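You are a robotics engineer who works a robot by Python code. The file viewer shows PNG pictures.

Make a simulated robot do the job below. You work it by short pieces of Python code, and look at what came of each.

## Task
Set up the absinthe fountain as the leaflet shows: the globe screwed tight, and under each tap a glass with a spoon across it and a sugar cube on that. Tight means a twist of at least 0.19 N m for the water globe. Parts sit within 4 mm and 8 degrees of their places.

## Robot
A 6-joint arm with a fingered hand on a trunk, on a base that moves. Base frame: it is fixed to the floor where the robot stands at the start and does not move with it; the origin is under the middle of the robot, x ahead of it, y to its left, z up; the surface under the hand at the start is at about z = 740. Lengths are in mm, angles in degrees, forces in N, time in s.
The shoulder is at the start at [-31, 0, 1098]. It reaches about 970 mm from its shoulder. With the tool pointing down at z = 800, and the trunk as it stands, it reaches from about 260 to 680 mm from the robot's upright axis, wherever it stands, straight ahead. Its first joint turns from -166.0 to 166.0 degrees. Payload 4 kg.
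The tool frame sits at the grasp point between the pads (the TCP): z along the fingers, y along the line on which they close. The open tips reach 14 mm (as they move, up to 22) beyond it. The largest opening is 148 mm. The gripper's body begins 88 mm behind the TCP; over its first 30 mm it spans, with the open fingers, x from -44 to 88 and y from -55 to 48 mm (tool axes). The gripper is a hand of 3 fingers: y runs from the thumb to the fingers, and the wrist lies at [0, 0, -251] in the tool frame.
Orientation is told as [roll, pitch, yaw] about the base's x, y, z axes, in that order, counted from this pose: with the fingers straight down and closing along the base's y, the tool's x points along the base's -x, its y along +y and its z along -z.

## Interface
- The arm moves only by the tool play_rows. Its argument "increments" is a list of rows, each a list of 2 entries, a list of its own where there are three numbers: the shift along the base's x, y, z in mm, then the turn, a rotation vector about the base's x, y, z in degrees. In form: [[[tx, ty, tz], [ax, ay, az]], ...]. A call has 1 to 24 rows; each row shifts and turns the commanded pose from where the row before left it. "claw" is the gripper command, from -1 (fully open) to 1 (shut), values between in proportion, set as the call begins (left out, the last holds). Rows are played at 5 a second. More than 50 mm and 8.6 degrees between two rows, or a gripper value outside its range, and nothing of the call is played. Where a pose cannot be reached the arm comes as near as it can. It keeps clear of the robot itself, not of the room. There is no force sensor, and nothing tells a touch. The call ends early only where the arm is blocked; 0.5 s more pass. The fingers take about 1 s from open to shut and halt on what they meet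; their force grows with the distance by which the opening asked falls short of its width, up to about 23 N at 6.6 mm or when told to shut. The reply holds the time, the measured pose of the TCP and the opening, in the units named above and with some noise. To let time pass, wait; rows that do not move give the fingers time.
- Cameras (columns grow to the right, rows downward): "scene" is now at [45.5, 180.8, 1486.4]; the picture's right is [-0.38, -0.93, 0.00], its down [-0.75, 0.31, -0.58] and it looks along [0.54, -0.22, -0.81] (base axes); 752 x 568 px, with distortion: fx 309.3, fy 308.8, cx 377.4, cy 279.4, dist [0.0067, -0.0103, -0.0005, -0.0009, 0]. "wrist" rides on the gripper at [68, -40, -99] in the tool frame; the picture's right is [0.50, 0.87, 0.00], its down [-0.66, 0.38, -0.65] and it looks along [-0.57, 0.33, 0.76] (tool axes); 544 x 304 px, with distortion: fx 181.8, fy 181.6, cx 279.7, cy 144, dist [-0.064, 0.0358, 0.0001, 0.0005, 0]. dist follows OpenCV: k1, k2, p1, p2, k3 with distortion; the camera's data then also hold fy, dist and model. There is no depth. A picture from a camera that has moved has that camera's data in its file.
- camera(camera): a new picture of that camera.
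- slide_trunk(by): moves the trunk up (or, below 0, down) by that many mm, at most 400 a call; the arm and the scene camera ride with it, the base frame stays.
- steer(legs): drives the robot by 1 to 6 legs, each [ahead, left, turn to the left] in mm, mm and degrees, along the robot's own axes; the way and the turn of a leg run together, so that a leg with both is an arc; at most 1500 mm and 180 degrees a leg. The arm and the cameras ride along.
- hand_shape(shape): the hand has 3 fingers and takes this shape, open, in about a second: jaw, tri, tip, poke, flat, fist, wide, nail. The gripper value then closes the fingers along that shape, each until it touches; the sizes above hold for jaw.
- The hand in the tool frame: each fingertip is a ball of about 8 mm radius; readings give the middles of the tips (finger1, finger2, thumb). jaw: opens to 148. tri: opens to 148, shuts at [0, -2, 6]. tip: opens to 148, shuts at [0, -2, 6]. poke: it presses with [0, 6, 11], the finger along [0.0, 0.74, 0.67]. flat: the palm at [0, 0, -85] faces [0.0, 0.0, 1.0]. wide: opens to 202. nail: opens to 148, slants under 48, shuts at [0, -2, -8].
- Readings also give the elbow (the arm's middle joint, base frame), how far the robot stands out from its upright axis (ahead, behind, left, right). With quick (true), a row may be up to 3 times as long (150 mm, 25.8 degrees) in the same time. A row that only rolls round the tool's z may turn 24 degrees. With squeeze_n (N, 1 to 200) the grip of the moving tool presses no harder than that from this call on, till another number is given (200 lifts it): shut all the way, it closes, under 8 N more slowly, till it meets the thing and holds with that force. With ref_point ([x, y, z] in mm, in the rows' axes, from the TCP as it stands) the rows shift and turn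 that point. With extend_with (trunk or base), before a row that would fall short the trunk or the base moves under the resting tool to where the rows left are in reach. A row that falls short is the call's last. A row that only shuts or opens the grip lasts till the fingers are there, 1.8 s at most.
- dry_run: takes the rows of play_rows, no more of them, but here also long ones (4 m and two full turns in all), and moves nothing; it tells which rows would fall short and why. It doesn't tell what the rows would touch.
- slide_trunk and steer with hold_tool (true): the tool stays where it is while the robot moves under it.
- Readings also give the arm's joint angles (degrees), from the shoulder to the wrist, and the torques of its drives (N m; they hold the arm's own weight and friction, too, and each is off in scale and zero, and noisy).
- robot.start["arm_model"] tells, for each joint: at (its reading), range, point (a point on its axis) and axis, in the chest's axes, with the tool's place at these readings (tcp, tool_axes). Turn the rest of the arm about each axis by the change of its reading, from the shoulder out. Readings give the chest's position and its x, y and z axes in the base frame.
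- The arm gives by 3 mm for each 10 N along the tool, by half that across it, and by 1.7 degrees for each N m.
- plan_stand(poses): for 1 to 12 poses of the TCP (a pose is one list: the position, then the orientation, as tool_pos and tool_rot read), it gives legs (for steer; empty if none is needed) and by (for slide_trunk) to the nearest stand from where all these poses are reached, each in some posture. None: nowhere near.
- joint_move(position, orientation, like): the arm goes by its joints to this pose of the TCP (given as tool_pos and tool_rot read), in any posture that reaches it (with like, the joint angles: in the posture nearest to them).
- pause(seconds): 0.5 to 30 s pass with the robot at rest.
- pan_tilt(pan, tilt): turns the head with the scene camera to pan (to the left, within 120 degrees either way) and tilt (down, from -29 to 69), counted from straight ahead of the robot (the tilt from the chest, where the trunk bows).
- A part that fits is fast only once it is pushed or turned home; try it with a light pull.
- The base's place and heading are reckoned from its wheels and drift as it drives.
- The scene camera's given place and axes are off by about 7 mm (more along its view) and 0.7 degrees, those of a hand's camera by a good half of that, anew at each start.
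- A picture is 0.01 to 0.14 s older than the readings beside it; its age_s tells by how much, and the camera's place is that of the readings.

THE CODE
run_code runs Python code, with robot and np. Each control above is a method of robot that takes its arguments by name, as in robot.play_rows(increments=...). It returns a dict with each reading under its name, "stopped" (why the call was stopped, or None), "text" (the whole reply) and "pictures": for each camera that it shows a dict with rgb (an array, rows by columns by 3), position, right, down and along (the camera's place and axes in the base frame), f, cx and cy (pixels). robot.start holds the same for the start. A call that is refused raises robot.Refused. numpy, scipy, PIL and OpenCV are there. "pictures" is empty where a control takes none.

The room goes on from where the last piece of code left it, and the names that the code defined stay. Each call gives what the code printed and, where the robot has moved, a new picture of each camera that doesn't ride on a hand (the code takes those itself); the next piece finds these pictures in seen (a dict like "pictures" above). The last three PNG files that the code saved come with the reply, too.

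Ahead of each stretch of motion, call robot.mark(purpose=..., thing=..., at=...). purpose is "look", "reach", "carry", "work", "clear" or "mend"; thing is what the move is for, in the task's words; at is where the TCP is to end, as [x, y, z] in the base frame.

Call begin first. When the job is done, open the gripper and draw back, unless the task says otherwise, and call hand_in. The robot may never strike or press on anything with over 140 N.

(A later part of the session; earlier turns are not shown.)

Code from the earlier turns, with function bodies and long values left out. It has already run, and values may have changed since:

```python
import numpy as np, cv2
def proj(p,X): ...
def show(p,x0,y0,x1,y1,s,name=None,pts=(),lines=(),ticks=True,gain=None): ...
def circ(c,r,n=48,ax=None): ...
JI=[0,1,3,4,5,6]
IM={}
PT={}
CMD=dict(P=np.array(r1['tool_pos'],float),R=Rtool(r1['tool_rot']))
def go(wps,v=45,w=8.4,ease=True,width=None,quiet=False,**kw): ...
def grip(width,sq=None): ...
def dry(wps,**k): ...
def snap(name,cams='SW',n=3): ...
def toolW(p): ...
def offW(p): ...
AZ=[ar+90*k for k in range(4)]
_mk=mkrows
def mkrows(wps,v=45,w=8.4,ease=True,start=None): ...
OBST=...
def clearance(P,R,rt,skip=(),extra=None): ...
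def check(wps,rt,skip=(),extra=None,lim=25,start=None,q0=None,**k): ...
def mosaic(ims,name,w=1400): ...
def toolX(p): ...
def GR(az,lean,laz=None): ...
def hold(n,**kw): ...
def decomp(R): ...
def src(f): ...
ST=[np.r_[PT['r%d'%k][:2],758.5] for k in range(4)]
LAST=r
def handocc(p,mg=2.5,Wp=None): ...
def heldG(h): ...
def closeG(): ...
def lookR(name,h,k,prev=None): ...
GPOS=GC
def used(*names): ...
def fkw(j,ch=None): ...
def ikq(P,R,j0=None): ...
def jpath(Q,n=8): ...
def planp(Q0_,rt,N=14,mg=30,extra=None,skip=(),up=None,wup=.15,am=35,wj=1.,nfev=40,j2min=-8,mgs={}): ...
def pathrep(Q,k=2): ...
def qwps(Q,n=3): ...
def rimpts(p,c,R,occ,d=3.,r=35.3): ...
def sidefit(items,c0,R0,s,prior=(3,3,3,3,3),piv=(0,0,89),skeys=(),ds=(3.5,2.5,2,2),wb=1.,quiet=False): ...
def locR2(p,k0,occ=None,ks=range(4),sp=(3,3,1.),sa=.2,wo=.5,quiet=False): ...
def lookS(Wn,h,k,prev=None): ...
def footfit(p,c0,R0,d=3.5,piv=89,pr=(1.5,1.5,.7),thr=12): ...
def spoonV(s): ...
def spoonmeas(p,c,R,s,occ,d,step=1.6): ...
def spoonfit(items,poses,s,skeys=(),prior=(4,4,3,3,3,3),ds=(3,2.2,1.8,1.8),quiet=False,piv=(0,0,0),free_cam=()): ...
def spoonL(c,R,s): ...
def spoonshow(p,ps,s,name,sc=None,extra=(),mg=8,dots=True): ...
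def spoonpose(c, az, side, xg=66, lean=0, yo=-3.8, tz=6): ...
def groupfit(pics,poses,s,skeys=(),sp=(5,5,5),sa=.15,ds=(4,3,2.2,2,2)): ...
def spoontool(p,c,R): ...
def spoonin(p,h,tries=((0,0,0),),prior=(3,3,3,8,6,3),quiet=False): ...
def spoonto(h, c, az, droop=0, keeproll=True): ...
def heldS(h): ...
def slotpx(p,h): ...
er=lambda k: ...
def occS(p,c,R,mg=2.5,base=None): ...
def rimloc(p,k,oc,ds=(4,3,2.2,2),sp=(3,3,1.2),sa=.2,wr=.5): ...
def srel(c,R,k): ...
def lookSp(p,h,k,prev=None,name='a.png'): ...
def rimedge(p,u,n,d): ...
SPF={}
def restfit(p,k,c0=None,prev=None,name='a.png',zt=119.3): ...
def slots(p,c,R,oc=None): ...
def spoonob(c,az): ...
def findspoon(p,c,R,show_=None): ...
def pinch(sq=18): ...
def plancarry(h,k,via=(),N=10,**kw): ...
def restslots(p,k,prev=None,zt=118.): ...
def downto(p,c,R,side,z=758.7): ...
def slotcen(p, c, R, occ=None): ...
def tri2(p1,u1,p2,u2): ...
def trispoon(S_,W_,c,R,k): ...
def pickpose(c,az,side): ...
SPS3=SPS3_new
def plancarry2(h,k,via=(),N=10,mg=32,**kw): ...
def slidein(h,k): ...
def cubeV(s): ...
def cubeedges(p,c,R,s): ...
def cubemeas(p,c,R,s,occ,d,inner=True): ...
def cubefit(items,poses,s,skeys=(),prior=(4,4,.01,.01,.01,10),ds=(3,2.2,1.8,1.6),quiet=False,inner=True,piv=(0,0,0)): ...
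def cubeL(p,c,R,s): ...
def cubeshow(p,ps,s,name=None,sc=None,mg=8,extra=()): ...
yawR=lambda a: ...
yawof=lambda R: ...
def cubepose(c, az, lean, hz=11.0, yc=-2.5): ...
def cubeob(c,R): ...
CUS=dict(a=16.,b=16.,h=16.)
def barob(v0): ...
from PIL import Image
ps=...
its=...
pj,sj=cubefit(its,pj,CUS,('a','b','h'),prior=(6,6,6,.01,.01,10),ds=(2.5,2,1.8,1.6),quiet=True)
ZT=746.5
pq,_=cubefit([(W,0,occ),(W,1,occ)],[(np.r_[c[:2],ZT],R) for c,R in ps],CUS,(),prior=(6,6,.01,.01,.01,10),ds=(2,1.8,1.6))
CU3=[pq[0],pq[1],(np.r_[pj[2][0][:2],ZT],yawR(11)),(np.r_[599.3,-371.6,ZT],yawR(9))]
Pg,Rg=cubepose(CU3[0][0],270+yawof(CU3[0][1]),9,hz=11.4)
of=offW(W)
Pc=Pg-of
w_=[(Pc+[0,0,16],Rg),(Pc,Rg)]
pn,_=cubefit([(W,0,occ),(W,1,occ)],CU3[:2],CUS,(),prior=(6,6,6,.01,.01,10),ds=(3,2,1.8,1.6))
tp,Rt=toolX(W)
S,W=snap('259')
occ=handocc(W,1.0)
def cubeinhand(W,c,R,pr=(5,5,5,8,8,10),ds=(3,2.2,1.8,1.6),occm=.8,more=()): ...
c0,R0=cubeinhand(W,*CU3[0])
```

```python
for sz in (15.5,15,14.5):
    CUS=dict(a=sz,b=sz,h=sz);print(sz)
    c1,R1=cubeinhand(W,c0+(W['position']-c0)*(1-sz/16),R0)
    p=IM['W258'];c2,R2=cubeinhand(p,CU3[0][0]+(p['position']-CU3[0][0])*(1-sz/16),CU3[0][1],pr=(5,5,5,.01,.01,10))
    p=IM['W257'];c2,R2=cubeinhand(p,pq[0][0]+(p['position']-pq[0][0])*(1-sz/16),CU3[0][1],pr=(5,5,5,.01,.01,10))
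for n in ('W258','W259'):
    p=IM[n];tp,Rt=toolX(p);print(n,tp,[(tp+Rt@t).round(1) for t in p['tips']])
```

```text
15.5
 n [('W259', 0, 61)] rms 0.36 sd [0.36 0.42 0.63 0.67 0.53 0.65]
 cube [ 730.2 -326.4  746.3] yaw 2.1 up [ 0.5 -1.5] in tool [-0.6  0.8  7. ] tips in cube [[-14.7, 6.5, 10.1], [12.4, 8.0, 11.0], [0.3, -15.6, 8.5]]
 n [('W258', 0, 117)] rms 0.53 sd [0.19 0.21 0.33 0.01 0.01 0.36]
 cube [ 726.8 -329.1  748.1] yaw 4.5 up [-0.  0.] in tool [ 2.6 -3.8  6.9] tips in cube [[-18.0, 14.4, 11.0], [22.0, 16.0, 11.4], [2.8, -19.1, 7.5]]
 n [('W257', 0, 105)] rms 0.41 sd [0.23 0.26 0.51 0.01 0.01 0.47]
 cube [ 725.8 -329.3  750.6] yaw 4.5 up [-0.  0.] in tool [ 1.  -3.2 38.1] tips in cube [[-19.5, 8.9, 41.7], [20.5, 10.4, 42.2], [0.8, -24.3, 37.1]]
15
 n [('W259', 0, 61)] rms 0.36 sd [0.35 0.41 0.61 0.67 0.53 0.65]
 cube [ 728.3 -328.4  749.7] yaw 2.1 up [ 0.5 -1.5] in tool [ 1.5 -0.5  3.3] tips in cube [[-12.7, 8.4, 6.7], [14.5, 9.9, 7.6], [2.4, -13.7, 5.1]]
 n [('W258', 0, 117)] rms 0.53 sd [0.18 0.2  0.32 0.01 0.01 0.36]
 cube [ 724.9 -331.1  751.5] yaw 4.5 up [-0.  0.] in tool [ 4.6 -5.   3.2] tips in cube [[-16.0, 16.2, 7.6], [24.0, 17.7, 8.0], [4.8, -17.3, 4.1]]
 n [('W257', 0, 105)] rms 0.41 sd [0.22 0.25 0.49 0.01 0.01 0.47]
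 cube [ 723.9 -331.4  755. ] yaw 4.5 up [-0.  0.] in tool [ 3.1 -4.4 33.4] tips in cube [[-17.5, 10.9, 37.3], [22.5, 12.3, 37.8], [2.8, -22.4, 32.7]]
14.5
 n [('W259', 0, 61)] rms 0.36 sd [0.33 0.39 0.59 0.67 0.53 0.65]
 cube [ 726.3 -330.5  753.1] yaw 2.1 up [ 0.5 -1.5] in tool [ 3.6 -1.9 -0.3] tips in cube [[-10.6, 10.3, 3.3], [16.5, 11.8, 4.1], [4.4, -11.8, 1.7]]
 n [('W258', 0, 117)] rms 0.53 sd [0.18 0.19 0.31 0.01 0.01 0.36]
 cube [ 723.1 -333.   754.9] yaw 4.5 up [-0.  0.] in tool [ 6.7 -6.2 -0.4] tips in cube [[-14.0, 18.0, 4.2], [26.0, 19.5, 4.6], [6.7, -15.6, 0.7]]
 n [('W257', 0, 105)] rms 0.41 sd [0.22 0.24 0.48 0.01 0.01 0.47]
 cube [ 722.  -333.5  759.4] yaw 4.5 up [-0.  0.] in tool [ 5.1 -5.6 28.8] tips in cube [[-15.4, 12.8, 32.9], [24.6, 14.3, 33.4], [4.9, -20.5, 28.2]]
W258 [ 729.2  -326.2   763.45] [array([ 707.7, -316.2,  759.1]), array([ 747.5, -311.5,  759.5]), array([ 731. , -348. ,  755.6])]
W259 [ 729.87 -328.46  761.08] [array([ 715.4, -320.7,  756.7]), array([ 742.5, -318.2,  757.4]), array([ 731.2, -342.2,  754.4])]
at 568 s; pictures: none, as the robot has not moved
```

```python
CUS=dict(a=15.5,b=15.5,h=15.5)
c0,R0=cubeinhand(W,c0+(W['position']-c0)*(1-15.5/16),R0)
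tp,Rt=toolX(W);CT=(Rt.T@(c0-tp),Rt.T@R0)
print([ (k,SPF[k][0].round(1),GPOS[k].round(1),np.round(ST[k],1)) for k in range(4)])
tgt=np.r_[ST[3][:2],GPOS[3][2]+120]
OBST.pop('C0',None)
robot.mark(purpose='carry',thing='sugar cube',at=(tgt+[0,0,17]).round(0).tolist())
r=go([(CMD['P']+[0,0,25],CMD['R'])],v=12)
S,W=snap('260');tp,Rt=toolX(W)
c0,R0=cubeinhand(W,tp+Rt@CT[0],Rt@CT[1])
mosaic([show(W,240,85,330,175,8,None,lines=cubeL(W,c0,R0,CUS)),show(W,240,85,330,175,8,None)],'a.png',w=1500)
```

```text
n [('W259', 0, 61)] rms 0.36 sd [0.36 0.42 0.63 0.67 0.53 0.65]
 cube [ 730.2 -326.4  746.3] yaw 2.1 up [ 0.5 -1.5] in tool [-0.6  0.8  7. ] tips in cube [[-14.7, 6.5, 10.1], [12.4, 8.0, 11.0], [0.3, -15.6, 8.5]]
[(0, array([667.2,  30. , 877.3]), array([666.3,  29.6, 756.9]), array([665.7,  29.6, 756.9])), (1, array([530.5, -16.7, 876.9]), array([531.3, -15.5, 756.9]), array([531.5, -15.9, 756.9])), (2, array([ 576.7, -149.9,  874.9]), array([ 577.4, -150. ,  756.9]), array([ 577.4, -150. ,  756.9])), (3, array([ 711.8, -103.5,  874.9]), array([ 710.4, -103.7,  756.9]), array([ 711.4, -104.5,  756.9]))]
t 568.6 pos [729.7, -325.4, 787.0] rot [8.9, 0.0, 4.8] err [ 1.9  0.1 -0.8] [-0.07 -0.05  0.22] w 17.9  
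  tips [[14.3, 8.3, 6.8], [-13.4, 8.5, 5.0], [-0.2, -14.6, 4.5]] q [40.4, 40.1, 0.0, 106.3, 28.6, 31.4, -124.3] tau [2.34, -18.28, -0.48, -4.24, -0.03, 0.2, 0.03]
 n [('W260', 0, 63)] rms 0.50 sd [0.38 0.47 0.67 0.72 0.51 0.63]
 cube [ 729.4 -323.2  773.6] yaw 2.5 up [-1.3 -2.4] in tool [-0.5  0.7  6.7] tips in cube [[-15.1, 7.0, 9.2], [12.6, 8.1, 10.3], [0.4, -15.4, 8.4]]
at 569 s; pictures: scene, a.png
```

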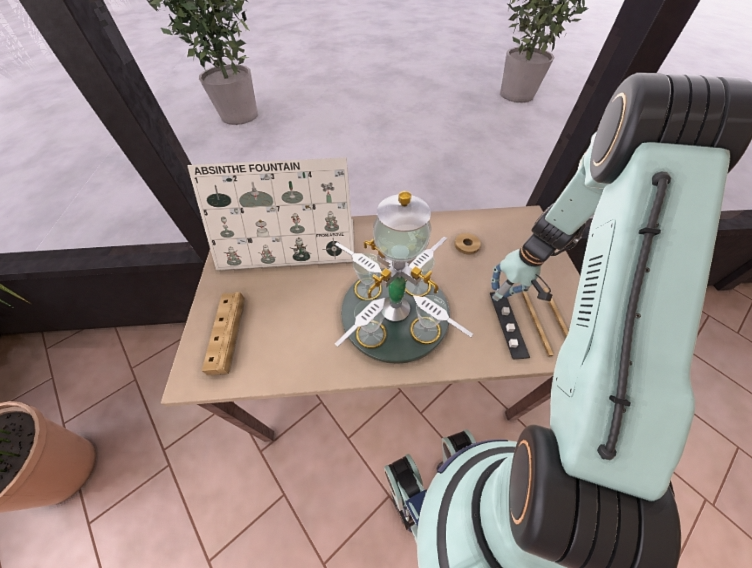

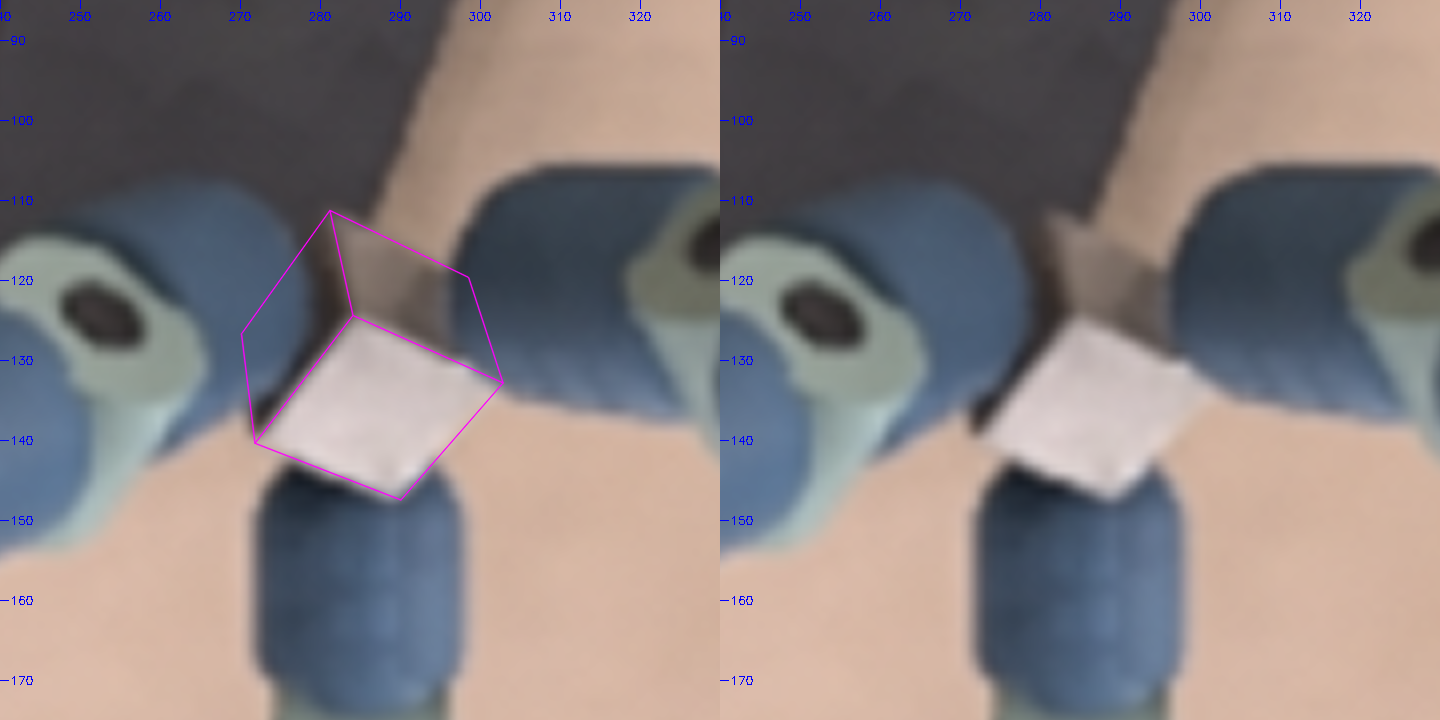

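```python
CT=(Rt.T@(c0-tp),Rt.T@R0)
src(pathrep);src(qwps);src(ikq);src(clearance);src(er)
def cubeX(CT): return ((CT[0]+CT[1]@[0,0,8])[None],np.array([12.]))
def placepose(k,CT,dz=0,dr=0,lean=11.5,tg=None,saz=None):
    tg=np.r_[ST[k][:2],GPOS[k][2]+120] if tg is None else tg;saz=AZ[k] if saz is None else saz
    R=GR(saz,lean,AZ[k]);e=((yawof(R@CT[1])-saz+45)%90)-45;R=GR(saz-e,lean,AZ[k])
    return tg+er(k)*dr+[0,0,dz]-R@CT[0],R
for lean in (9,10.5,12):
  for dz in (1.5,14):
    P,R=placepose(3,CT,dz,0,lean)
    print(lean,dz,P.round(1),{n:(round(float(d),1),str(l)) for n,(d,l) in clearance(P,R,17,(),None).items() if d<22},{n:(round(float(d),1),str(l)) for n,(d,l) in clearance(P,R,24,(),None).items() if d<22})
```

```text
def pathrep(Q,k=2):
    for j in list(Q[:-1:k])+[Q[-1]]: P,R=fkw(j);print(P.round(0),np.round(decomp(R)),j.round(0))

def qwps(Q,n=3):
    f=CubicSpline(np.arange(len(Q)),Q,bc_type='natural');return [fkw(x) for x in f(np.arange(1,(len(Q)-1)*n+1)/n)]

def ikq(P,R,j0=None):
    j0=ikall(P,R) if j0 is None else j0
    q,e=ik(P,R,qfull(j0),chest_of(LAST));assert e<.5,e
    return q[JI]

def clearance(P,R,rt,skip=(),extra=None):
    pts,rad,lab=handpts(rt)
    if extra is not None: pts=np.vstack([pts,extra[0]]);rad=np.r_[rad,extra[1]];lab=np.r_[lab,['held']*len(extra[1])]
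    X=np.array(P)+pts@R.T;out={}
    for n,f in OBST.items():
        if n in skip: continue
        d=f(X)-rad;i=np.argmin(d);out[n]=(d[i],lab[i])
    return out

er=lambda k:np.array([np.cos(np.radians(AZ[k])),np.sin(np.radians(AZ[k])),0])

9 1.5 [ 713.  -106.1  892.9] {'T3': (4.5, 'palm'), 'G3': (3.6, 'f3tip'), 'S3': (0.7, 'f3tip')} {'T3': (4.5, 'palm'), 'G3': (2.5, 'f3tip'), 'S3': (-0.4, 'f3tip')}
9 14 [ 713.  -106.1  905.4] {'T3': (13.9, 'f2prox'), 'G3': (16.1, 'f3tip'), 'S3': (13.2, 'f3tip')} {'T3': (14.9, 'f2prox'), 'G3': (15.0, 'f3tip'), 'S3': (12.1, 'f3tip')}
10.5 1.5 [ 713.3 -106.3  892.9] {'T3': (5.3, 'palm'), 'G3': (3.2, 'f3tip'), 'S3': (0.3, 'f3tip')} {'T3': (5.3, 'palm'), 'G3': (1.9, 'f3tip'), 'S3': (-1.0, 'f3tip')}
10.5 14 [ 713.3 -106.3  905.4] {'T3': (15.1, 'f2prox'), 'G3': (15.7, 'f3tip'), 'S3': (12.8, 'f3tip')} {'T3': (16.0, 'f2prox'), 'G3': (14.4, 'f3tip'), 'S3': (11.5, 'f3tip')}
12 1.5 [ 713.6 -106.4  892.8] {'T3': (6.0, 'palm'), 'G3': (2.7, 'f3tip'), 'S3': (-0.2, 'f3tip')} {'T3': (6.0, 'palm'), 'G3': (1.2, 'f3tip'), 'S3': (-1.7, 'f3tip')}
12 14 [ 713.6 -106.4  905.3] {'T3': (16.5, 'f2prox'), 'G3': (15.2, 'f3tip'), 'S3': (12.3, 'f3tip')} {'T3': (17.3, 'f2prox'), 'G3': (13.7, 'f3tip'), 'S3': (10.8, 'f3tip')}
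at 569 s; pictures: none, as the robot has not moved
```

```python
def qnow(): return np.array(LAST['joint angles'],float)[JI]
k=3
Pp,Rp=placepose(k,CT,11,0,10.5);Pa,Ra=placepose(k,CT,24,38,10.5)
q0=ikq(CMD['P'],CMD['R'],qnow());print(q0.round(0))
qa=ikq(Pa,Ra,np.array([50,20,110,20,40,-140.]));print(qa.round(0))
Pm=np.array([755,-270,880.]);qm=ikq(Pm,GR(295,9),(q0+qa)/2)
Q=planp([q0,qm,qa],17,N=8,mg=30,extra=cubeX(CT));pathrep(Q,1)
wps=qwps(Q,3)+[(Pp+er(k)*12+[0,0,3],Rp),(Pp,Rp)]
check(wps,17,extra=cubeX(CT),lim=28,v=35);dry(wps,v=35)
```

```text
[  40.   40.  107.   29.   31. -124.]
[  18.   34.   87.   12.   59. -145.]
[ 728. -326.  788.] [275.   9. 275.] [  40.   40.  107.   29.   31. -124.]
[ 735. -304.  809.] [282.  10. 282.] [  38.   38.  105.   26.   35. -126.]
[ 742. -283.  830.] [289.  10. 288.] [  36.   36.  103.   24.   39. -128.]
[ 748. -262.  851.] [295.  10. 294.] [  34.   35.  100.   21.   43. -130.]
[ 752. -241.  871.] [302.  10. 300.] [  32.   34.   98.   19.   47. -132.]
[ 756. -219.  889.] [309.  10. 306.] [  29.   33.   95.   17.   51. -134.]
[ 757. -197.  905.] [316.  10. 312.] [  27.   32.   93.   16.   54. -137.]
[ 757. -174.  917.] [323.  10. 318.] [  24.   32.   91.   14.   56. -140.]
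[ 754. -150.  921.] [329.  10. 326.] [  21.   32.   89.   13.   58. -142.]
[ 747. -123.  915.] [336.  10. 334.] [  18.   34.   87.   12.   59. -145.]
rows 10 ikerr 0.0 armclear 49 qmin [  15.   31.   88.   12.   33. -145.] qmax [  40.   39.  106.   28.   59. -125.] maxstep 2.1
   {'globe': (26.3, 'palm', [713.0, -106.0, 902.0]), 'cross': (26.7, 'f2mid', [713.0, -106.0, 902.0]), 'T3': (14.8, 'palm', [713.0, -106.0, 902.0]), 'G3': (10.9, 'held', [713.0, -106.0, 902.0]), 'S3': (8.0, 'held', [713.0, -106.0, 902.0])}
every row is in reach
fingertips at the last pose, as now bent (base frame): [[701.0, -116.0, 897.0], [712.0, -91.0, 898.0], [727.0, -113.0, 894.0]]
at 569 s; pictures: scene
```

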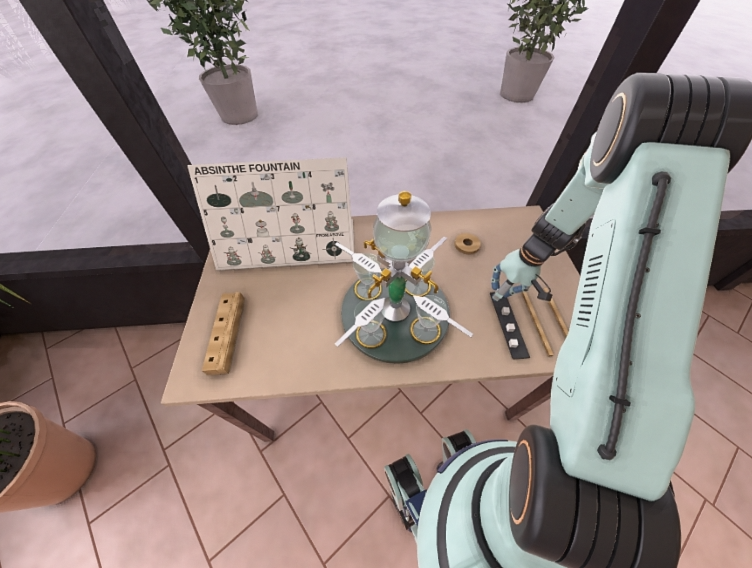

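```python
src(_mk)
w2=[(P,R,35) for P,R in wps[:-8]]+[(P,R,24) for P,R in wps[-8:-2]]+[(P,R,13) for P,R in wps[-2:]]
rows,_=mkrows(w2,v=35);print(len(rows),[round(np.linalg.norm(r_[0])) for r_ in rows])
```

```text
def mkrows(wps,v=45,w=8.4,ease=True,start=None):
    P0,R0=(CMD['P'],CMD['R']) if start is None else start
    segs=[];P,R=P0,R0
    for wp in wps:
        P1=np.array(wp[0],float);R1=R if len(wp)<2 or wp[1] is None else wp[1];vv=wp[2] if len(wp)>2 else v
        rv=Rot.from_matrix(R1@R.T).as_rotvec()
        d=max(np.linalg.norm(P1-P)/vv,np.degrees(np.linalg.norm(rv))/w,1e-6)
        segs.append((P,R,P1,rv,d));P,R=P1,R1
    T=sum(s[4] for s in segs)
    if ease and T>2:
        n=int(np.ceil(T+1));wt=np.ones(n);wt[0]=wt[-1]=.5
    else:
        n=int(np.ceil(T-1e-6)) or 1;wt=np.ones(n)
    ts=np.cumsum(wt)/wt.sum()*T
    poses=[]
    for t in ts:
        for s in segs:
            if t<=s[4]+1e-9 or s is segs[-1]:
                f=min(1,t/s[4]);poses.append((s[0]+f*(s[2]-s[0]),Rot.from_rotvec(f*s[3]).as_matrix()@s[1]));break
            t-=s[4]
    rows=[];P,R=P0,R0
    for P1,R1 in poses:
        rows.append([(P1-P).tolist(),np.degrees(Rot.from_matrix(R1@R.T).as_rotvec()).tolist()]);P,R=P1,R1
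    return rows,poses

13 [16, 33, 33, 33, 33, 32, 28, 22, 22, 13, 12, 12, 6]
at 569 s; pictures: none, as the robot has not moved
```

```python
r=go(w2,v=35)
S,W=snap('261');tp,Rt=toolX(W)
Image.fromarray(W['rgb'].astype(np.uint8)).resize((1632,912),Image.LANCZOS).save('w.png')
c0,R0=cubeinhand(W,tp+Rt@CT[0],Rt@CT[1])
mosaic([show(W,220,65,350,185,6,None,lines=cubeL(W,c0,R0,CUS)+spoonL(*SPF[3],SPS3)),show(S,390,215,470,305,8,None)],'a.png',w=1500)
```

```text
t 571.6 pos [714.4, -106.8, 901.2] rot [10.1, -0.4, 65.9] err [ 1.1 -0.5 -1.2] [-0.18 -0.35 -0.28] w 17.8  
  tips [[14.3, 8.3, 6.8], [-13.4, 8.5, 5.0], [-0.2, -14.6, 4.5]] q [15.1, 31.6, 0.0, 93.7, 12.1, 53.8, -143.2] tau [1.03, -18.87, -0.11, -6.12, 0.02, 0.25, -0.08]
 n [('W261', 0, 62)] rms 0.96 sd [0.31 0.61 0.68 0.6  0.84 0.92]
 cube [ 714.7 -106.6  886.7] yaw 61.8 up [ 0.3 -0.7] in tool [ 0.1 -0.2  6. ] tips in cube [[-14.8, 7.4, 8.7], [12.9, 9.4, 10.4], [1.4, -14.4, 7.0]]
at 572 s; pictures: scene, w.png, a.png
```

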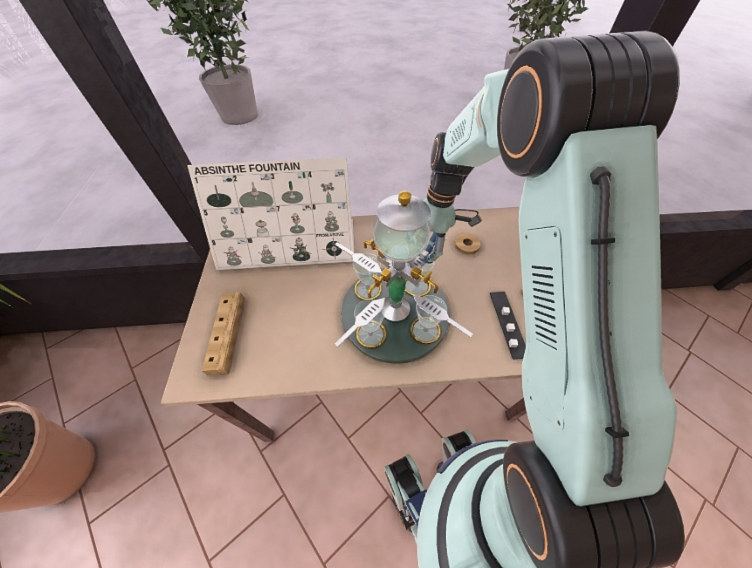

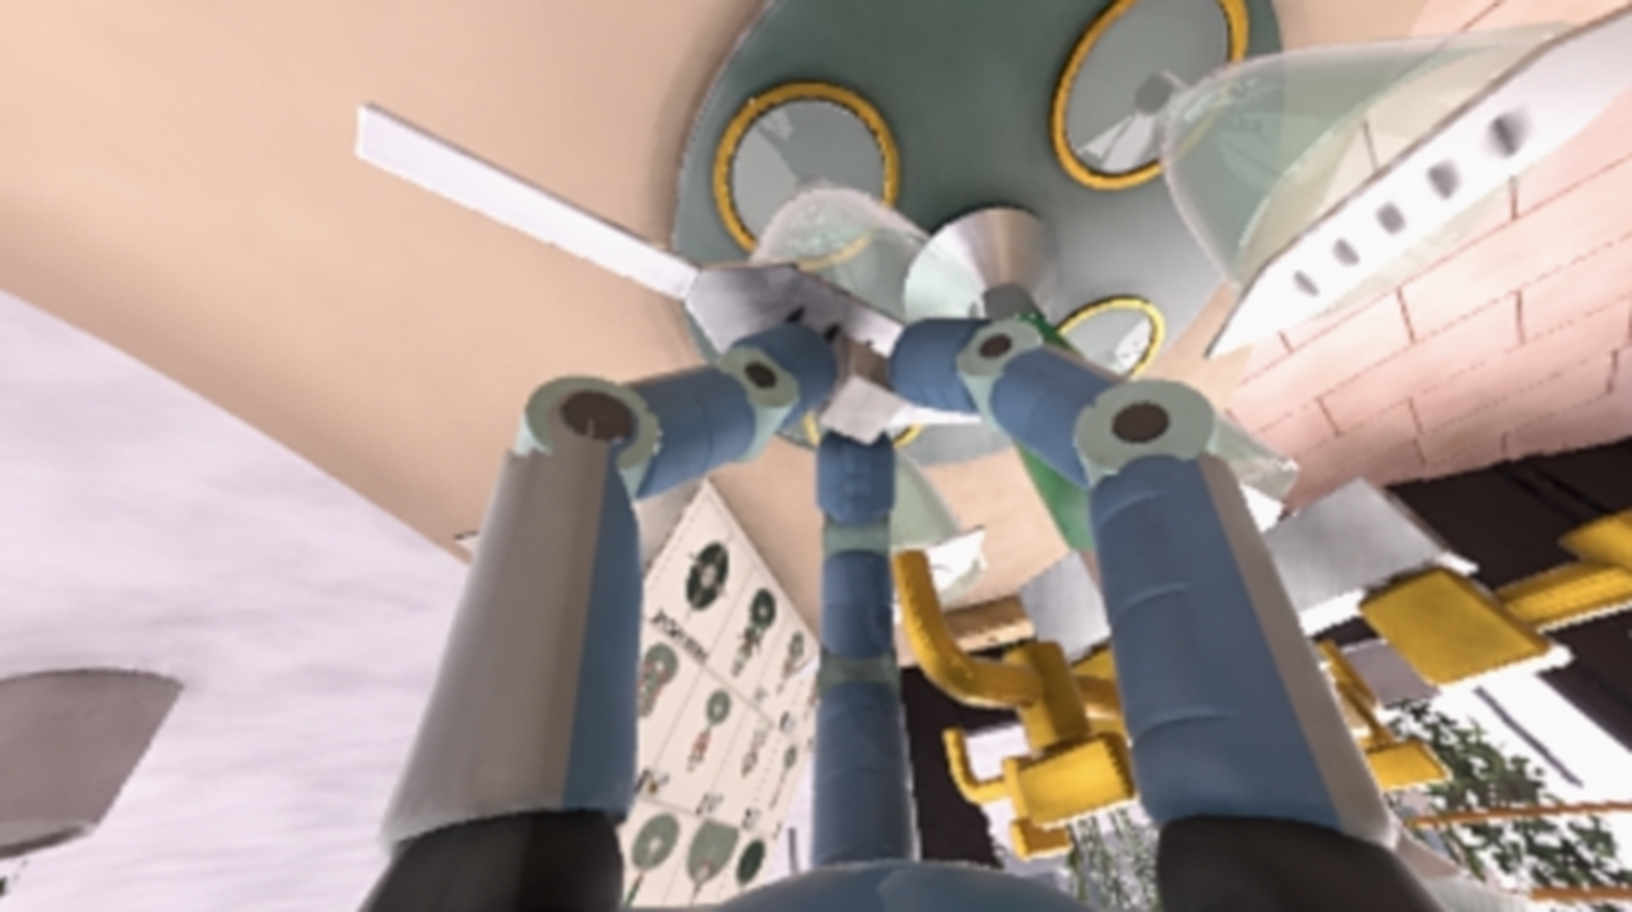

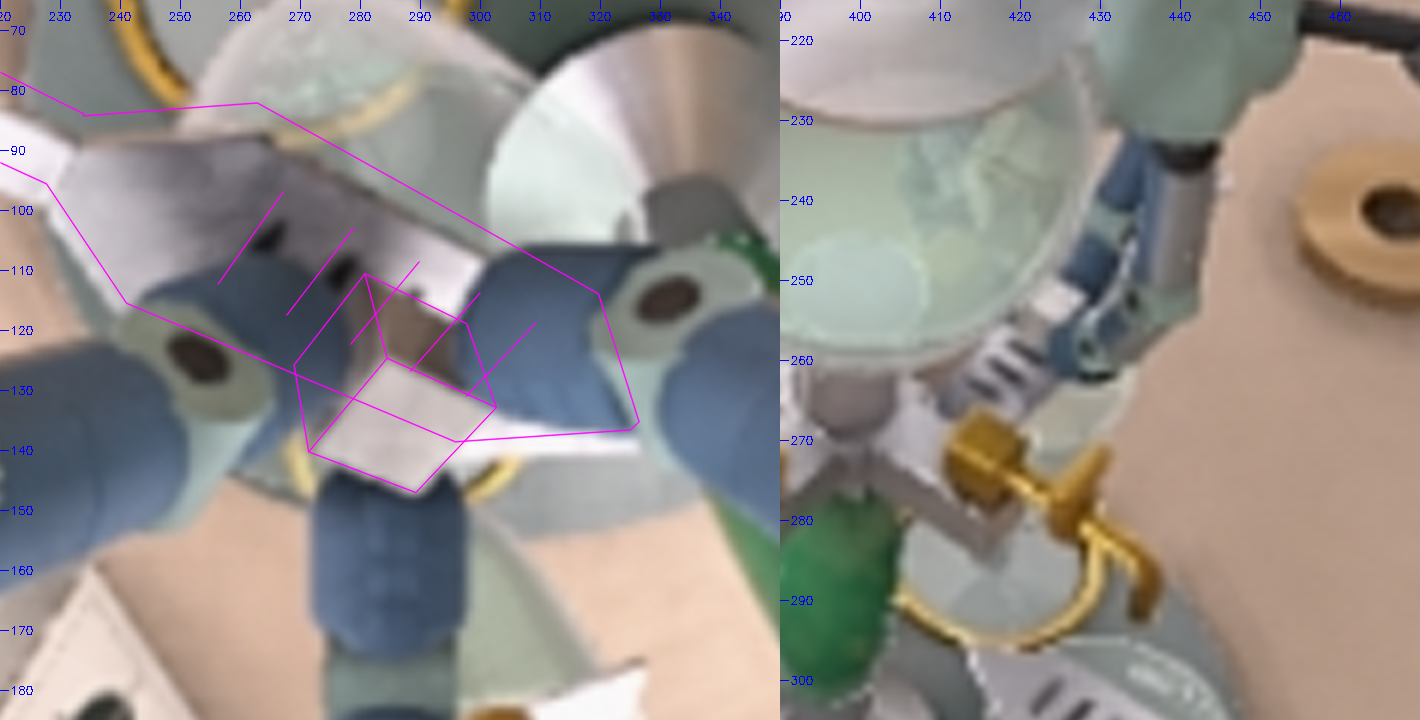

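```python
oc=occS(W,*SPF[3],mg=6)
locR2(W,3,oc)
tp,Rt=toolX(W);print('tool',tp.round(1),'off',(tp-CMD['P']).round(1))
cc=tp+Rt@CT[0];print('cube base',cc.round(1),(cc-np.r_[ST[3][:2],GPOS[3][2]+120]).round(1))
def cubeocc(p,c,R,base,mg=2):
    oc=base.astype(np.uint8).copy();u=proj(p,c+cubeV(CUS)@R.T);m=np.zeros_like(oc);cv2.fillConvexPoly(m,cv2.convexHull(np.round(u*3).astype(np.int32)),1)
    return (oc|cv2.dilate(m,np.ones((int(mg*6)+1,)*2,np.uint8)))>0
oc2=cubeocc(W,cc,Rt@CT[1],handocc(W,1.5))
sp_,_=spoonfit([(W,0,oc2)],[(np.r_[SPF[3][0][:2],876],SPF[3][1])],SPS3,prior=(3,3,3,1,1,3),ds=(4,3,2.2,1.8))
print(sp_[0][0]);srel(*sp_[0],3);print(SPS3)
print(np.round(decomp(Rt),1),np.round(decomp(CMD['R']),1))
mosaic([show(W,100,10,420,170,4.5,None,lines=cubeL(W,cc,Rt@CT[1],CUS)+spoonL(*sp_[0],SPS3)+[circ(PT['r%d'%k_],35.65) for k_ in range(4)]+[circ(GPOS[3]+[0,0,116.1],r_) for r_ in (36,)])],'a.png',w=1500)
```

```text
locR2 W261 [(1, 29), (2, 44), (3, 49)] [-0.34 -2.77 -0.28] [-0.07 -0.1  -0.08] rms 0.31
tool [ 715.5 -109.6  900.4] off [ 2.2 -3.3 -2. ]
cube base [ 713.7 -107.9  885.9] [ 2.3 -3.4  9. ]
 n [('W261', 0, 207, 0)] rms 0.94 sd [0.12 0.24 0.32 0.37 0.23 0.16]
[ 712.22 -103.78  876.55]
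spoon rel glass: radial 1.7 tang 0.8 z 2.7 | az err -1.8 droop -0.9 roll -0.1 | xy [ 1.8 -0.1]
{'xt': -49.591, 'wt': 0.982, 'x1': -25.532, 'x2': np.float64(29.758503685435564), 'wb': np.float64(16.018900353848974), 'xn': np.float64(45.6583424730872), 'wn': 4.91, 'wh': np.float64(5.061007757821832), 'xe': np.float64(107.99229345945132), 'th': np.float64(-0.844819270916572), 'ps': np.float64(10.502131823341387), 'ls': 7.856, 'rise': 0.0, 'zh': np.float64(-0.19760216252569446)}
[336.   10.2 333.6] [336.2  10.5 333.9]
at 572 s; pictures: a.png
```

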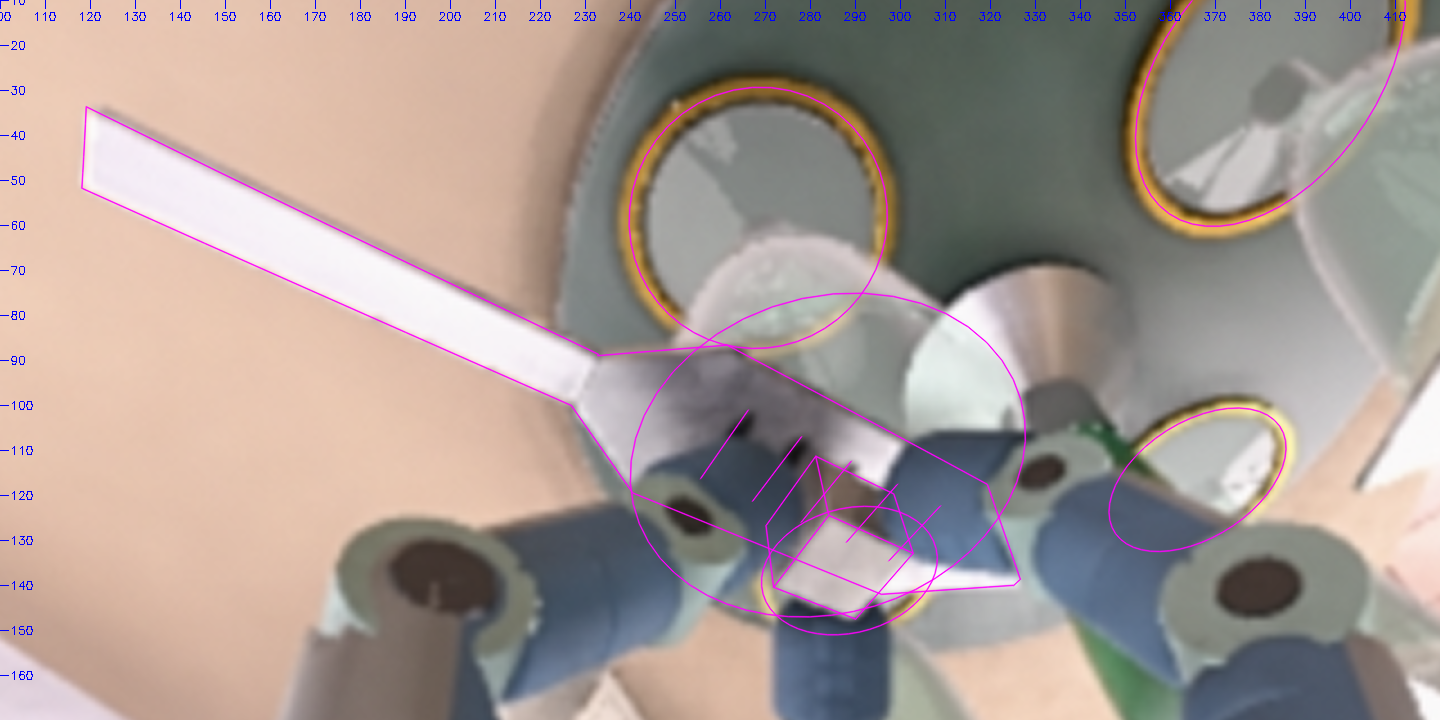

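```python
def cubetg(k): return np.r_[(ST[k][:2]*2+SPF[k][0][:2]+GPOS[k][:2])/4,GPOS[k][2]+119.8]
def cubestate(W,k,CT,pic='a.png',fit=True):
    oc=occS(W,*SPF[k],mg=6);locR2(W,k,oc);tp,Rt=toolX(W);cc=tp+Rt@CT[0];Rk=Rt@CT[1];tg=cubetg(k)
    oc2=cubeocc(W,cc,Rk,handocc(W,1.5))
    sp_,_=spoonfit([(W,0,oc2)],[(np.r_[SPF[k][0][:2],876.3],SPF[k][1])],SPS3,prior=(3,3,3,1,1,3),ds=(4,3,2.2,1.8),quiet=True);srel(*sp_[0],k)
    print('off',(tp-CMD['P']).round(1),'cube-target',(cc-tg).round(1),'lowest corner %.1f'%((cc+cubeV(CUS)@Rk.T)[:,2].min()-tg[2]),'yaw err %.1f'%(((yawof(Rk)-AZ[k]+45)%90)-45),'tips over spoon',[round(float((tp+Rt@t)[2]-8-tg[2]),1) for t in W['tips']],'spoon-target',(sp_[0][0]-tg).round(1))
    if pic: mosaic([show(W,200,50,360,170,6,None,lines=cubeL(W,cc,Rk,CUS)+spoonL(*sp_[0],SPS3)),show(W,240,85,330,175,6)],pic,w=1600)
    return cc-tg
d=cubestate(W,3,CT,None)
r=go([(CMD['P']-d*[1,1,0]+[0,0,-2.5],CMD['R']),(CMD['P']-d+[0,0,2.8],CMD['R'])],v=4)
S,W=snap('262');d=cubestate(W,3,CT)
```

```text
locR2 W261 [(1, 29), (2, 44), (3, 52)] [-0.29 -2.72 -0.36] [-0.06 -0.09 -0.06] rms 0.31
spoon rel glass: radial 1.7 tang 0.8 z 2.7 | az err -1.8 droop -1.0 roll -0.1 | xy [ 1.8 -0. ]
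off [ 2.2 -3.3 -2.1] cube-target [ 2.5 -3.8  9.1] lowest corner 8.4 yaw err -0.2 tips over spoon [10.3, 12.3, 8.6] spoon-target [ 1.   0.3 -0.2]
t 572.7 pos [711.3, -103.1, 895.0] rot [10.2, -0.3, 66.1] err [ 0.5 -0.6 -1.1] [-0.23 -0.22 -0.08] w 17.8  
  tips [[14.3, 8.3, 6.8], [-13.7, 8.0, 6.5], [-0.2, -14.6, 4.5]] q [14.7, 32.0, 0.0, 94.1, 12.2, 53.1, -143.0] tau [1.54, -19.14, 0.05, -5.26, 0.08, 0.08, -0.11]
locR2 W262 [(1, 29), (2, 44), (3, 50)] [-2.15 -2.54 -0.26] [-0.08 -0.02 -0.05] rms 0.31
spoon rel glass: radial 1.6 tang -0.3 z 3.5 | az err -1.3 droop -1.3 roll 0.7 | xy [ 1.3 -1. ]
off [ 1.4 -3.5 -1.3] cube-target [-0.9 -0.2  3.6] lowest corner 2.9 yaw err -0.2 tips over spoon [4.8, 5.2, 3.1] spoon-target [ 0.4 -0.6  0.6]
at 573 s; pictures: scene, a.png
```

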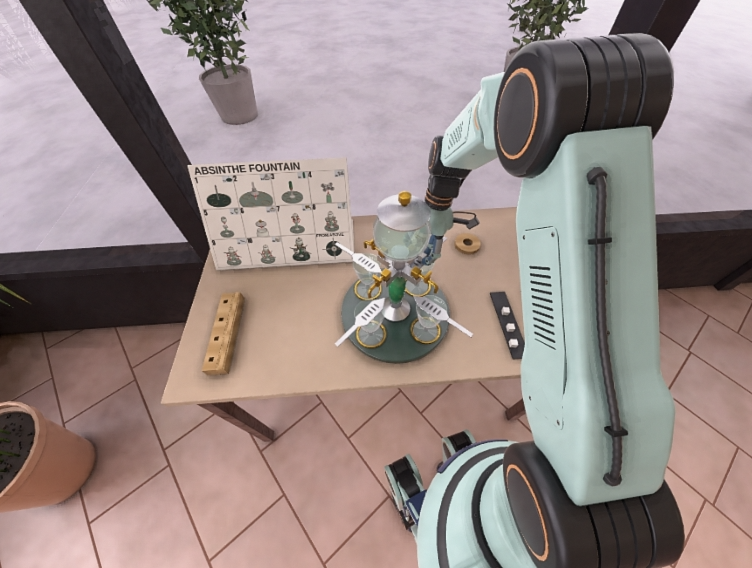

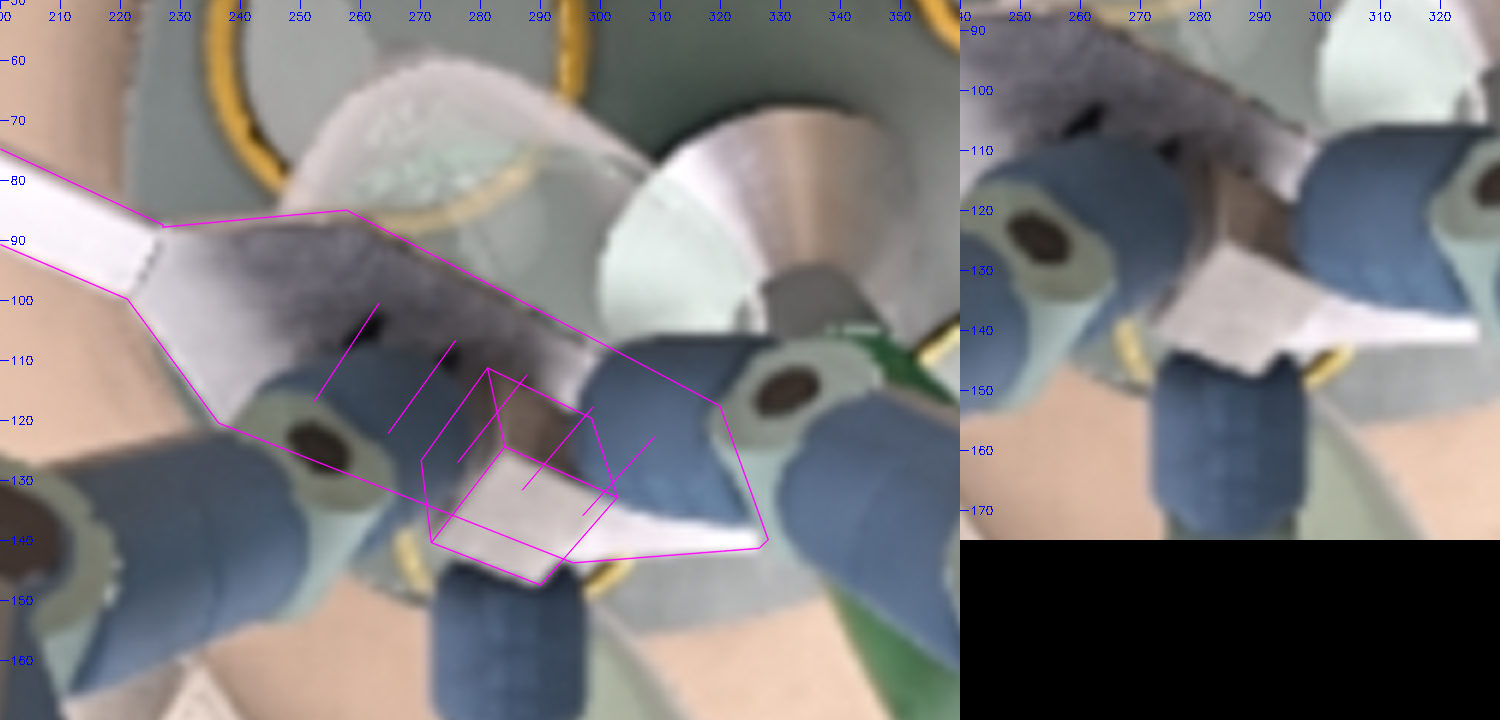

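```python
r=go([(CMD['P']+er(3)*1.0+[0,0,-1.3],CMD['R'])],v=4)
robot.mark(purpose='clear',thing='sugar cube',at=(CMD['P']+er(3)*40+[0,0,28]).round(0).tolist())
r=grip(26,200)
S,W=snap('263')
def cubefree(W,k,c=None,pic='a.png',S=None):
    oc=occS(W,*SPF[k],mg=6);locR2(W,k,oc);tp,Rt=toolX(W);tg=cubetg(k);c=tg if c is None else c
    pn,_=cubefit([(W,0,handocc(W,1.))],[(np.r_[c[:2],tg[2]],yawR(AZ[k]))],CUS,(),prior=(4,4,.3,.01,.01,8),ds=(3,2.2,1.8,1.6));c,R=pn[0]
    oc2=cubeocc(W,c,R,handocc(W,1.5))
    sp_,_=spoonfit([(W,0,oc2)],[(np.r_[SPF[k][0][:2],876.3],SPF[k][1])],SPS3,prior=(3,3,3,1,1,3),ds=(4,3,2.2,1.8),quiet=True);srel(*sp_[0],k)
    print('off',(tp-CMD['P']).round(1),'cube-target',(c-tg).round(1),'cube-ring',(c-ST[k])[:2].round(1),'yaw err %.1f'%(((yawof(R)-AZ[k]+45)%90)-45),'tips over spoon',[round(float((tp+Rt@t)[2]-8-tg[2]),1) for t in W['tips']],'tips in cube',[(R.T@(tp+Rt@t-c)).round(1).tolist() for t in W['tips']])
    u=proj(W,c+[0,0,8]).ravel()
    if pic: mosaic([show(W,u[0]-80,u[1]-65,u[0]+80,u[1]+55,6,None,lines=cubeL(W,c,R,CUS)+spoonL(*sp_[0],SPS3)),show(W,u[0]-45,u[1]-45,u[0]+45,u[1]+45,6)],pic,w=1600)
    return c,R
CP={};CP[3]=cubefree(W,3)
```

```text
t 573.1 pos [713.4, -102.9, 894.3] rot [10.2, -0.3, 66.1] err [ 1.7 -0.  -0.5] [-0.23 -0.22 -0.08] w 17.8  
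  tips [[14.3, 8.3, 6.8], [-13.7, 8.0, 6.5], [-0.2, -14.6, 4.5]] q [14.7, 32.3, 0.0, 93.9, 12.2, 53.0, -143.0] tau [1.0, -19.6, -0.46, -5.87, 0.03, 0.2, -0.06]
t 574.2 pos [713.5, -103.4, 894.5] rot [10.2, -0.3, 66.1] err [ 1.8 -0.5 -0.3] [-0.23 -0.22 -0.08] w 26.1  
  tips [[18.1, 10.2, 5.9], [-18.0, 9.6, 5.8], [-0.3, -20.1, 4.7]] q [14.8, 32.2, 0.0, 93.9, 12.2, 53.0, -143.1] tau [0.65, -18.59, -0.44, -5.6, 0.01, 0.18, 0.02]
locR2 W263 [(1, 24), (2, 41), (3, 52)] [-0.57 -2.05 -0.43] [-0.04 -0.07  0.  ] rms 0.34
 n [('W263', 0, 77)] rms 1.15 sd [0.2  0.48 0.57 0.01 0.01 0.51]
spoon rel glass: radial 1.4 tang 0.7 z 2.8 | az err -1.8 droop -0.8 roll -0.2 | xy [ 1.5 -0. ]
off [ 1.6 -3.9 -1.4] cube-target [-1.  -1.9  2.3] cube-ring [-1.2 -1.4] yaw err -1.1 tips over spoon [4.6, 4.8, 0.5] tips in cube [[-6.9, -18.0, 10.3], [-8.4, 18.0, 10.5], [22.0, 2.1, 6.2]]
at 574 s; pictures: scene, a.png
```

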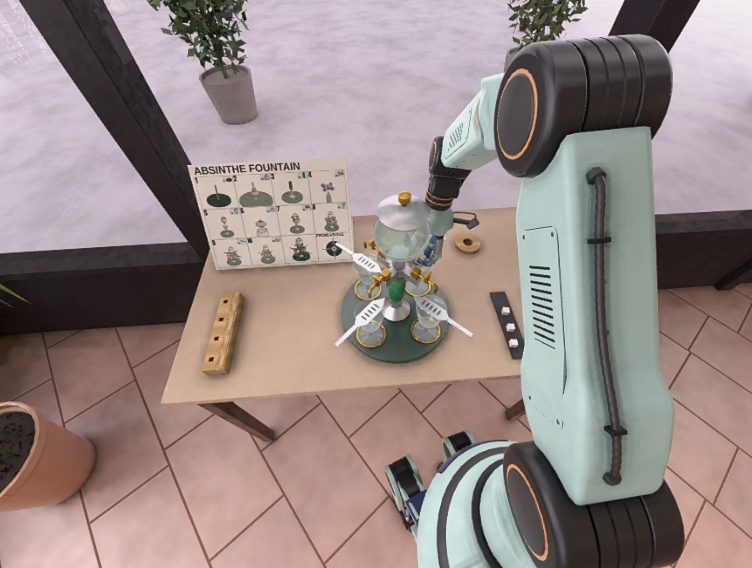

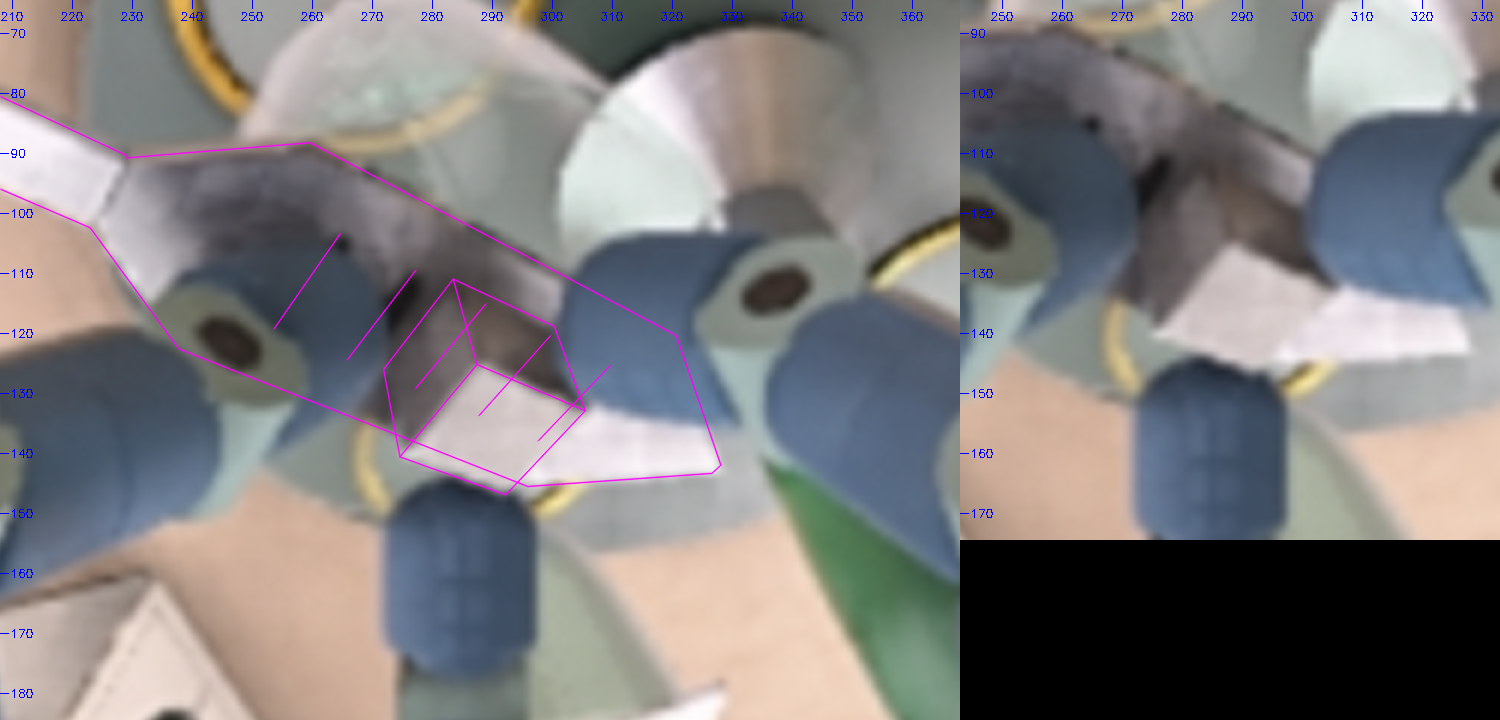

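```python
def cubefree(W,k,c=None,pic='a.png',S=None,loc=True):
    if loc: oc=occS(W,*SPF[k],mg=6);locR2(W,k,oc)
    tp,Rt=toolX(W);tg=cubetg(k);c=tg if c is None else c
    pn,_=cubefit([(W,0,handocc(W,1.))],[(np.r_[c[:2],tg[2]],yawR(AZ[k]))],dict(a=15.8,b=15.8,h=15.8),(),prior=(4,4,.003,.003,.003,8),ds=(3,2.2,1.8,1.6));c,R=pn[0]
    oc2=cubeocc(W,c,R,handocc(W,1.5))
    sp_,_=spoonfit([(W,0,oc2)],[(np.r_[SPF[k][0][:2],876.3],SPF[k][1])],SPS3,prior=(3,3,3,1,1,3),ds=(4,3,2.2,1.8),quiet=True);srel(*sp_[0],k)
    print('off',(tp-CMD['P']).round(1),'cube-target',(c-tg).round(1),'cube-ring',(c-ST[k])[:2].round(1),'yaw err %.1f'%(((yawof(R)-AZ[k]+45)%90)-45),'tips over spoon',[round(float((tp+Rt@t)[2]-8-tg[2]),1) for t in W['tips']],'tips in cube',[(R.T@(tp+Rt@t-c)).round(1).tolist() for t in W['tips']])
    u=proj(W,c+[0,0,8]).ravel()
    if pic: mosaic([show(W,u[0]-80,u[1]-65,u[0]+80,u[1]+55,6,None,lines=cubeL(W,c,R,CUS)+spoonL(*sp_[0],SPS3)),show(W,u[0]-45,u[1]-45,u[0]+45,u[1]+45,6)],pic,w=1600)
    return c,R
CP[3]=cubefree(W,3,pic=None);OBST['P3']=cubeob(*CP[3])
ZT=747.3
for n in ('W257','W258','W259','W260'):
    p=IM[n];pn,_=cubefit([(p,0,handocc(p,1.5))],[(np.r_[CU3[1][0][:2],ZT],CU3[1][1])],CUS,(),prior=(4,4,.003,.003,.003,8),quiet=True);print(n,pn[0][0].round(1),round(yawof(pn[0][1]),1))
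CU3[1]=(np.array([690.2,-349.6,ZT]),yawR(5.4))
Pg,Rg=cubepose(CU3[1][0],275.4,9,hz=11.6,yc=-1.5)
off=np.array([1.5,-3.5,-1.3])
P1=CMD['P']+[0,0,15]+er(3)*1.5;P2=CMD['P']+[0,0,22]+er(3)*22;P3=CMD['P']+[0,0,27]+er(3)*42+[0,-6,0]
q3=ikq(P3,CMD['R'],qnow());Ph=Pg+[0,0,30];qh=ikq(Ph,Rg,np.array([40,40,107,29,31,-124.]));print(qh.round(0))
qm=ikq(np.array([735,-260,880.]),GR(297,9),(q3+qh)/2)
Q=planp([q3,qm,qh],23,N=8,mg=30);pathrep(Q,1)
wps=[(P1,CMD['R'],10),(P2,CMD['R'],18),(P3,CMD['R'],25)]+qwps(Q,3)
check([(P+off,R) for P,R,_ in wps[:3]],21,lim=20,start=(CMD['P']+off,CMD['R']))
check([w[:2] for w in wps[2:]],23,lim=28,start=(P2,CMD['R']));dry(wps,v=40)
```

```text
locR2 W263 [(1, 23), (2, 41), (3, 54)] [-0.55 -2.   -0.47] [-0.03 -0.07  0.01] rms 0.34
 n [('W263', 0, 78)] rms 0.66 sd [0.06 0.07 0.   0.   0.   0.5 ]
spoon rel glass: radial 1.4 tang 0.8 z 2.7 | az err -1.9 droop -0.8 roll -0.3 | xy [1.6 0.1]
off [ 1.6 -3.9 -1.5] cube-target [-1.8  0.   0. ] cube-ring [-1.9  0.5] yaw err -0.7 tips over spoon [4.5, 4.8, 0.5] tips in cube [[-5.5, -19.3, 12.5], [-6.7, 16.8, 12.8], [23.6, 0.6, 8.5]]
W257 [ 690.2 -349.2  747.3] 5.7
W258 [ 690.8 -349.9  747.3] 5.4
W259 [ 690.9 -347.3  747.3] 4.4
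W260 [ 690.7 -348.7  747.3] 5.4
[  44.   37.  114.   32.   29. -132.]
[ 749. -127.  922.] [336.  11. 334.] [  19.   33.   87.   12.   60. -145.]
[ 751. -157.  917.] [329.  10. 328.] [  22.   32.   90.   13.   58. -143.]
[ 750. -185.  909.] [322.  10. 322.] [  25.   32.   93.   14.   55. -140.]
[ 746. -211.  897.] [316.  10. 316.] [  28.   32.   96.   15.   52. -138.]
[ 740. -236.  881.] [309.  10. 310.] [  31.   32.   99.   17.   49. -136.]
[ 733. -259.  865.] [302.  10. 304.] [  33.   32.  102.   19.   45. -134.]
[ 724. -282.  847.] [296.  10. 297.] [  36.   33.  105.   22.   41. -133.]
[ 714. -305.  829.] [289.  10. 290.] [  39.   34.  108.   25.   37. -132.]
[ 702. -327.  812.] [282.  10. 283.] [  41.   35.  111.   28.   33. -132.]
[ 690. -349.  795.] [275.   9. 275.] [  44.   37.  114.   32.   29. -132.]
rows 2 ikerr 0.0 armclear 50 qmin [  15.   31.   87.   12.   54. -146.] qmax [  19.   33.   94.   12.   60. -143.] maxstep 1.7
   {'T3': (15.2, 'f2dist', [727.0, -113.0, 913.0]), 'G3': (13.1, 'f3tip', [714.0, -107.0, 904.0]), 'S3': (10.2, 'f3tip', [714.0, -107.0, 904.0]), 'P3': (3.6, 'f2tip', [714.0, -107.0, 904.0])}
rows 9 ikerr 0.0 armclear 81 qmin [  17.   32.   87.   12.   29. -145.] qmax [  44.   37.  114.   32.   60. -132.] maxstep 1.6
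   {'T3': (18.0, 'f2dist', [740.0, -120.0, 919.0]), 'S3': (25.6, 'f3tip', [740.0, -120.0, 919.0]), 'C1': (19.2, 'f3tip', [690.0, -349.0, 795.0]), 'P3': (20.9, 'f2tip', [740.0, -120.0, 919.0])}
every row is in reach
fingertips at the last pose, as now bent (base frame): [[672.0, -341.0, 790.0], [708.0, -337.0, 790.0], [693.0, -369.0, 787.0]]
at 574 s; pictures: scene
```

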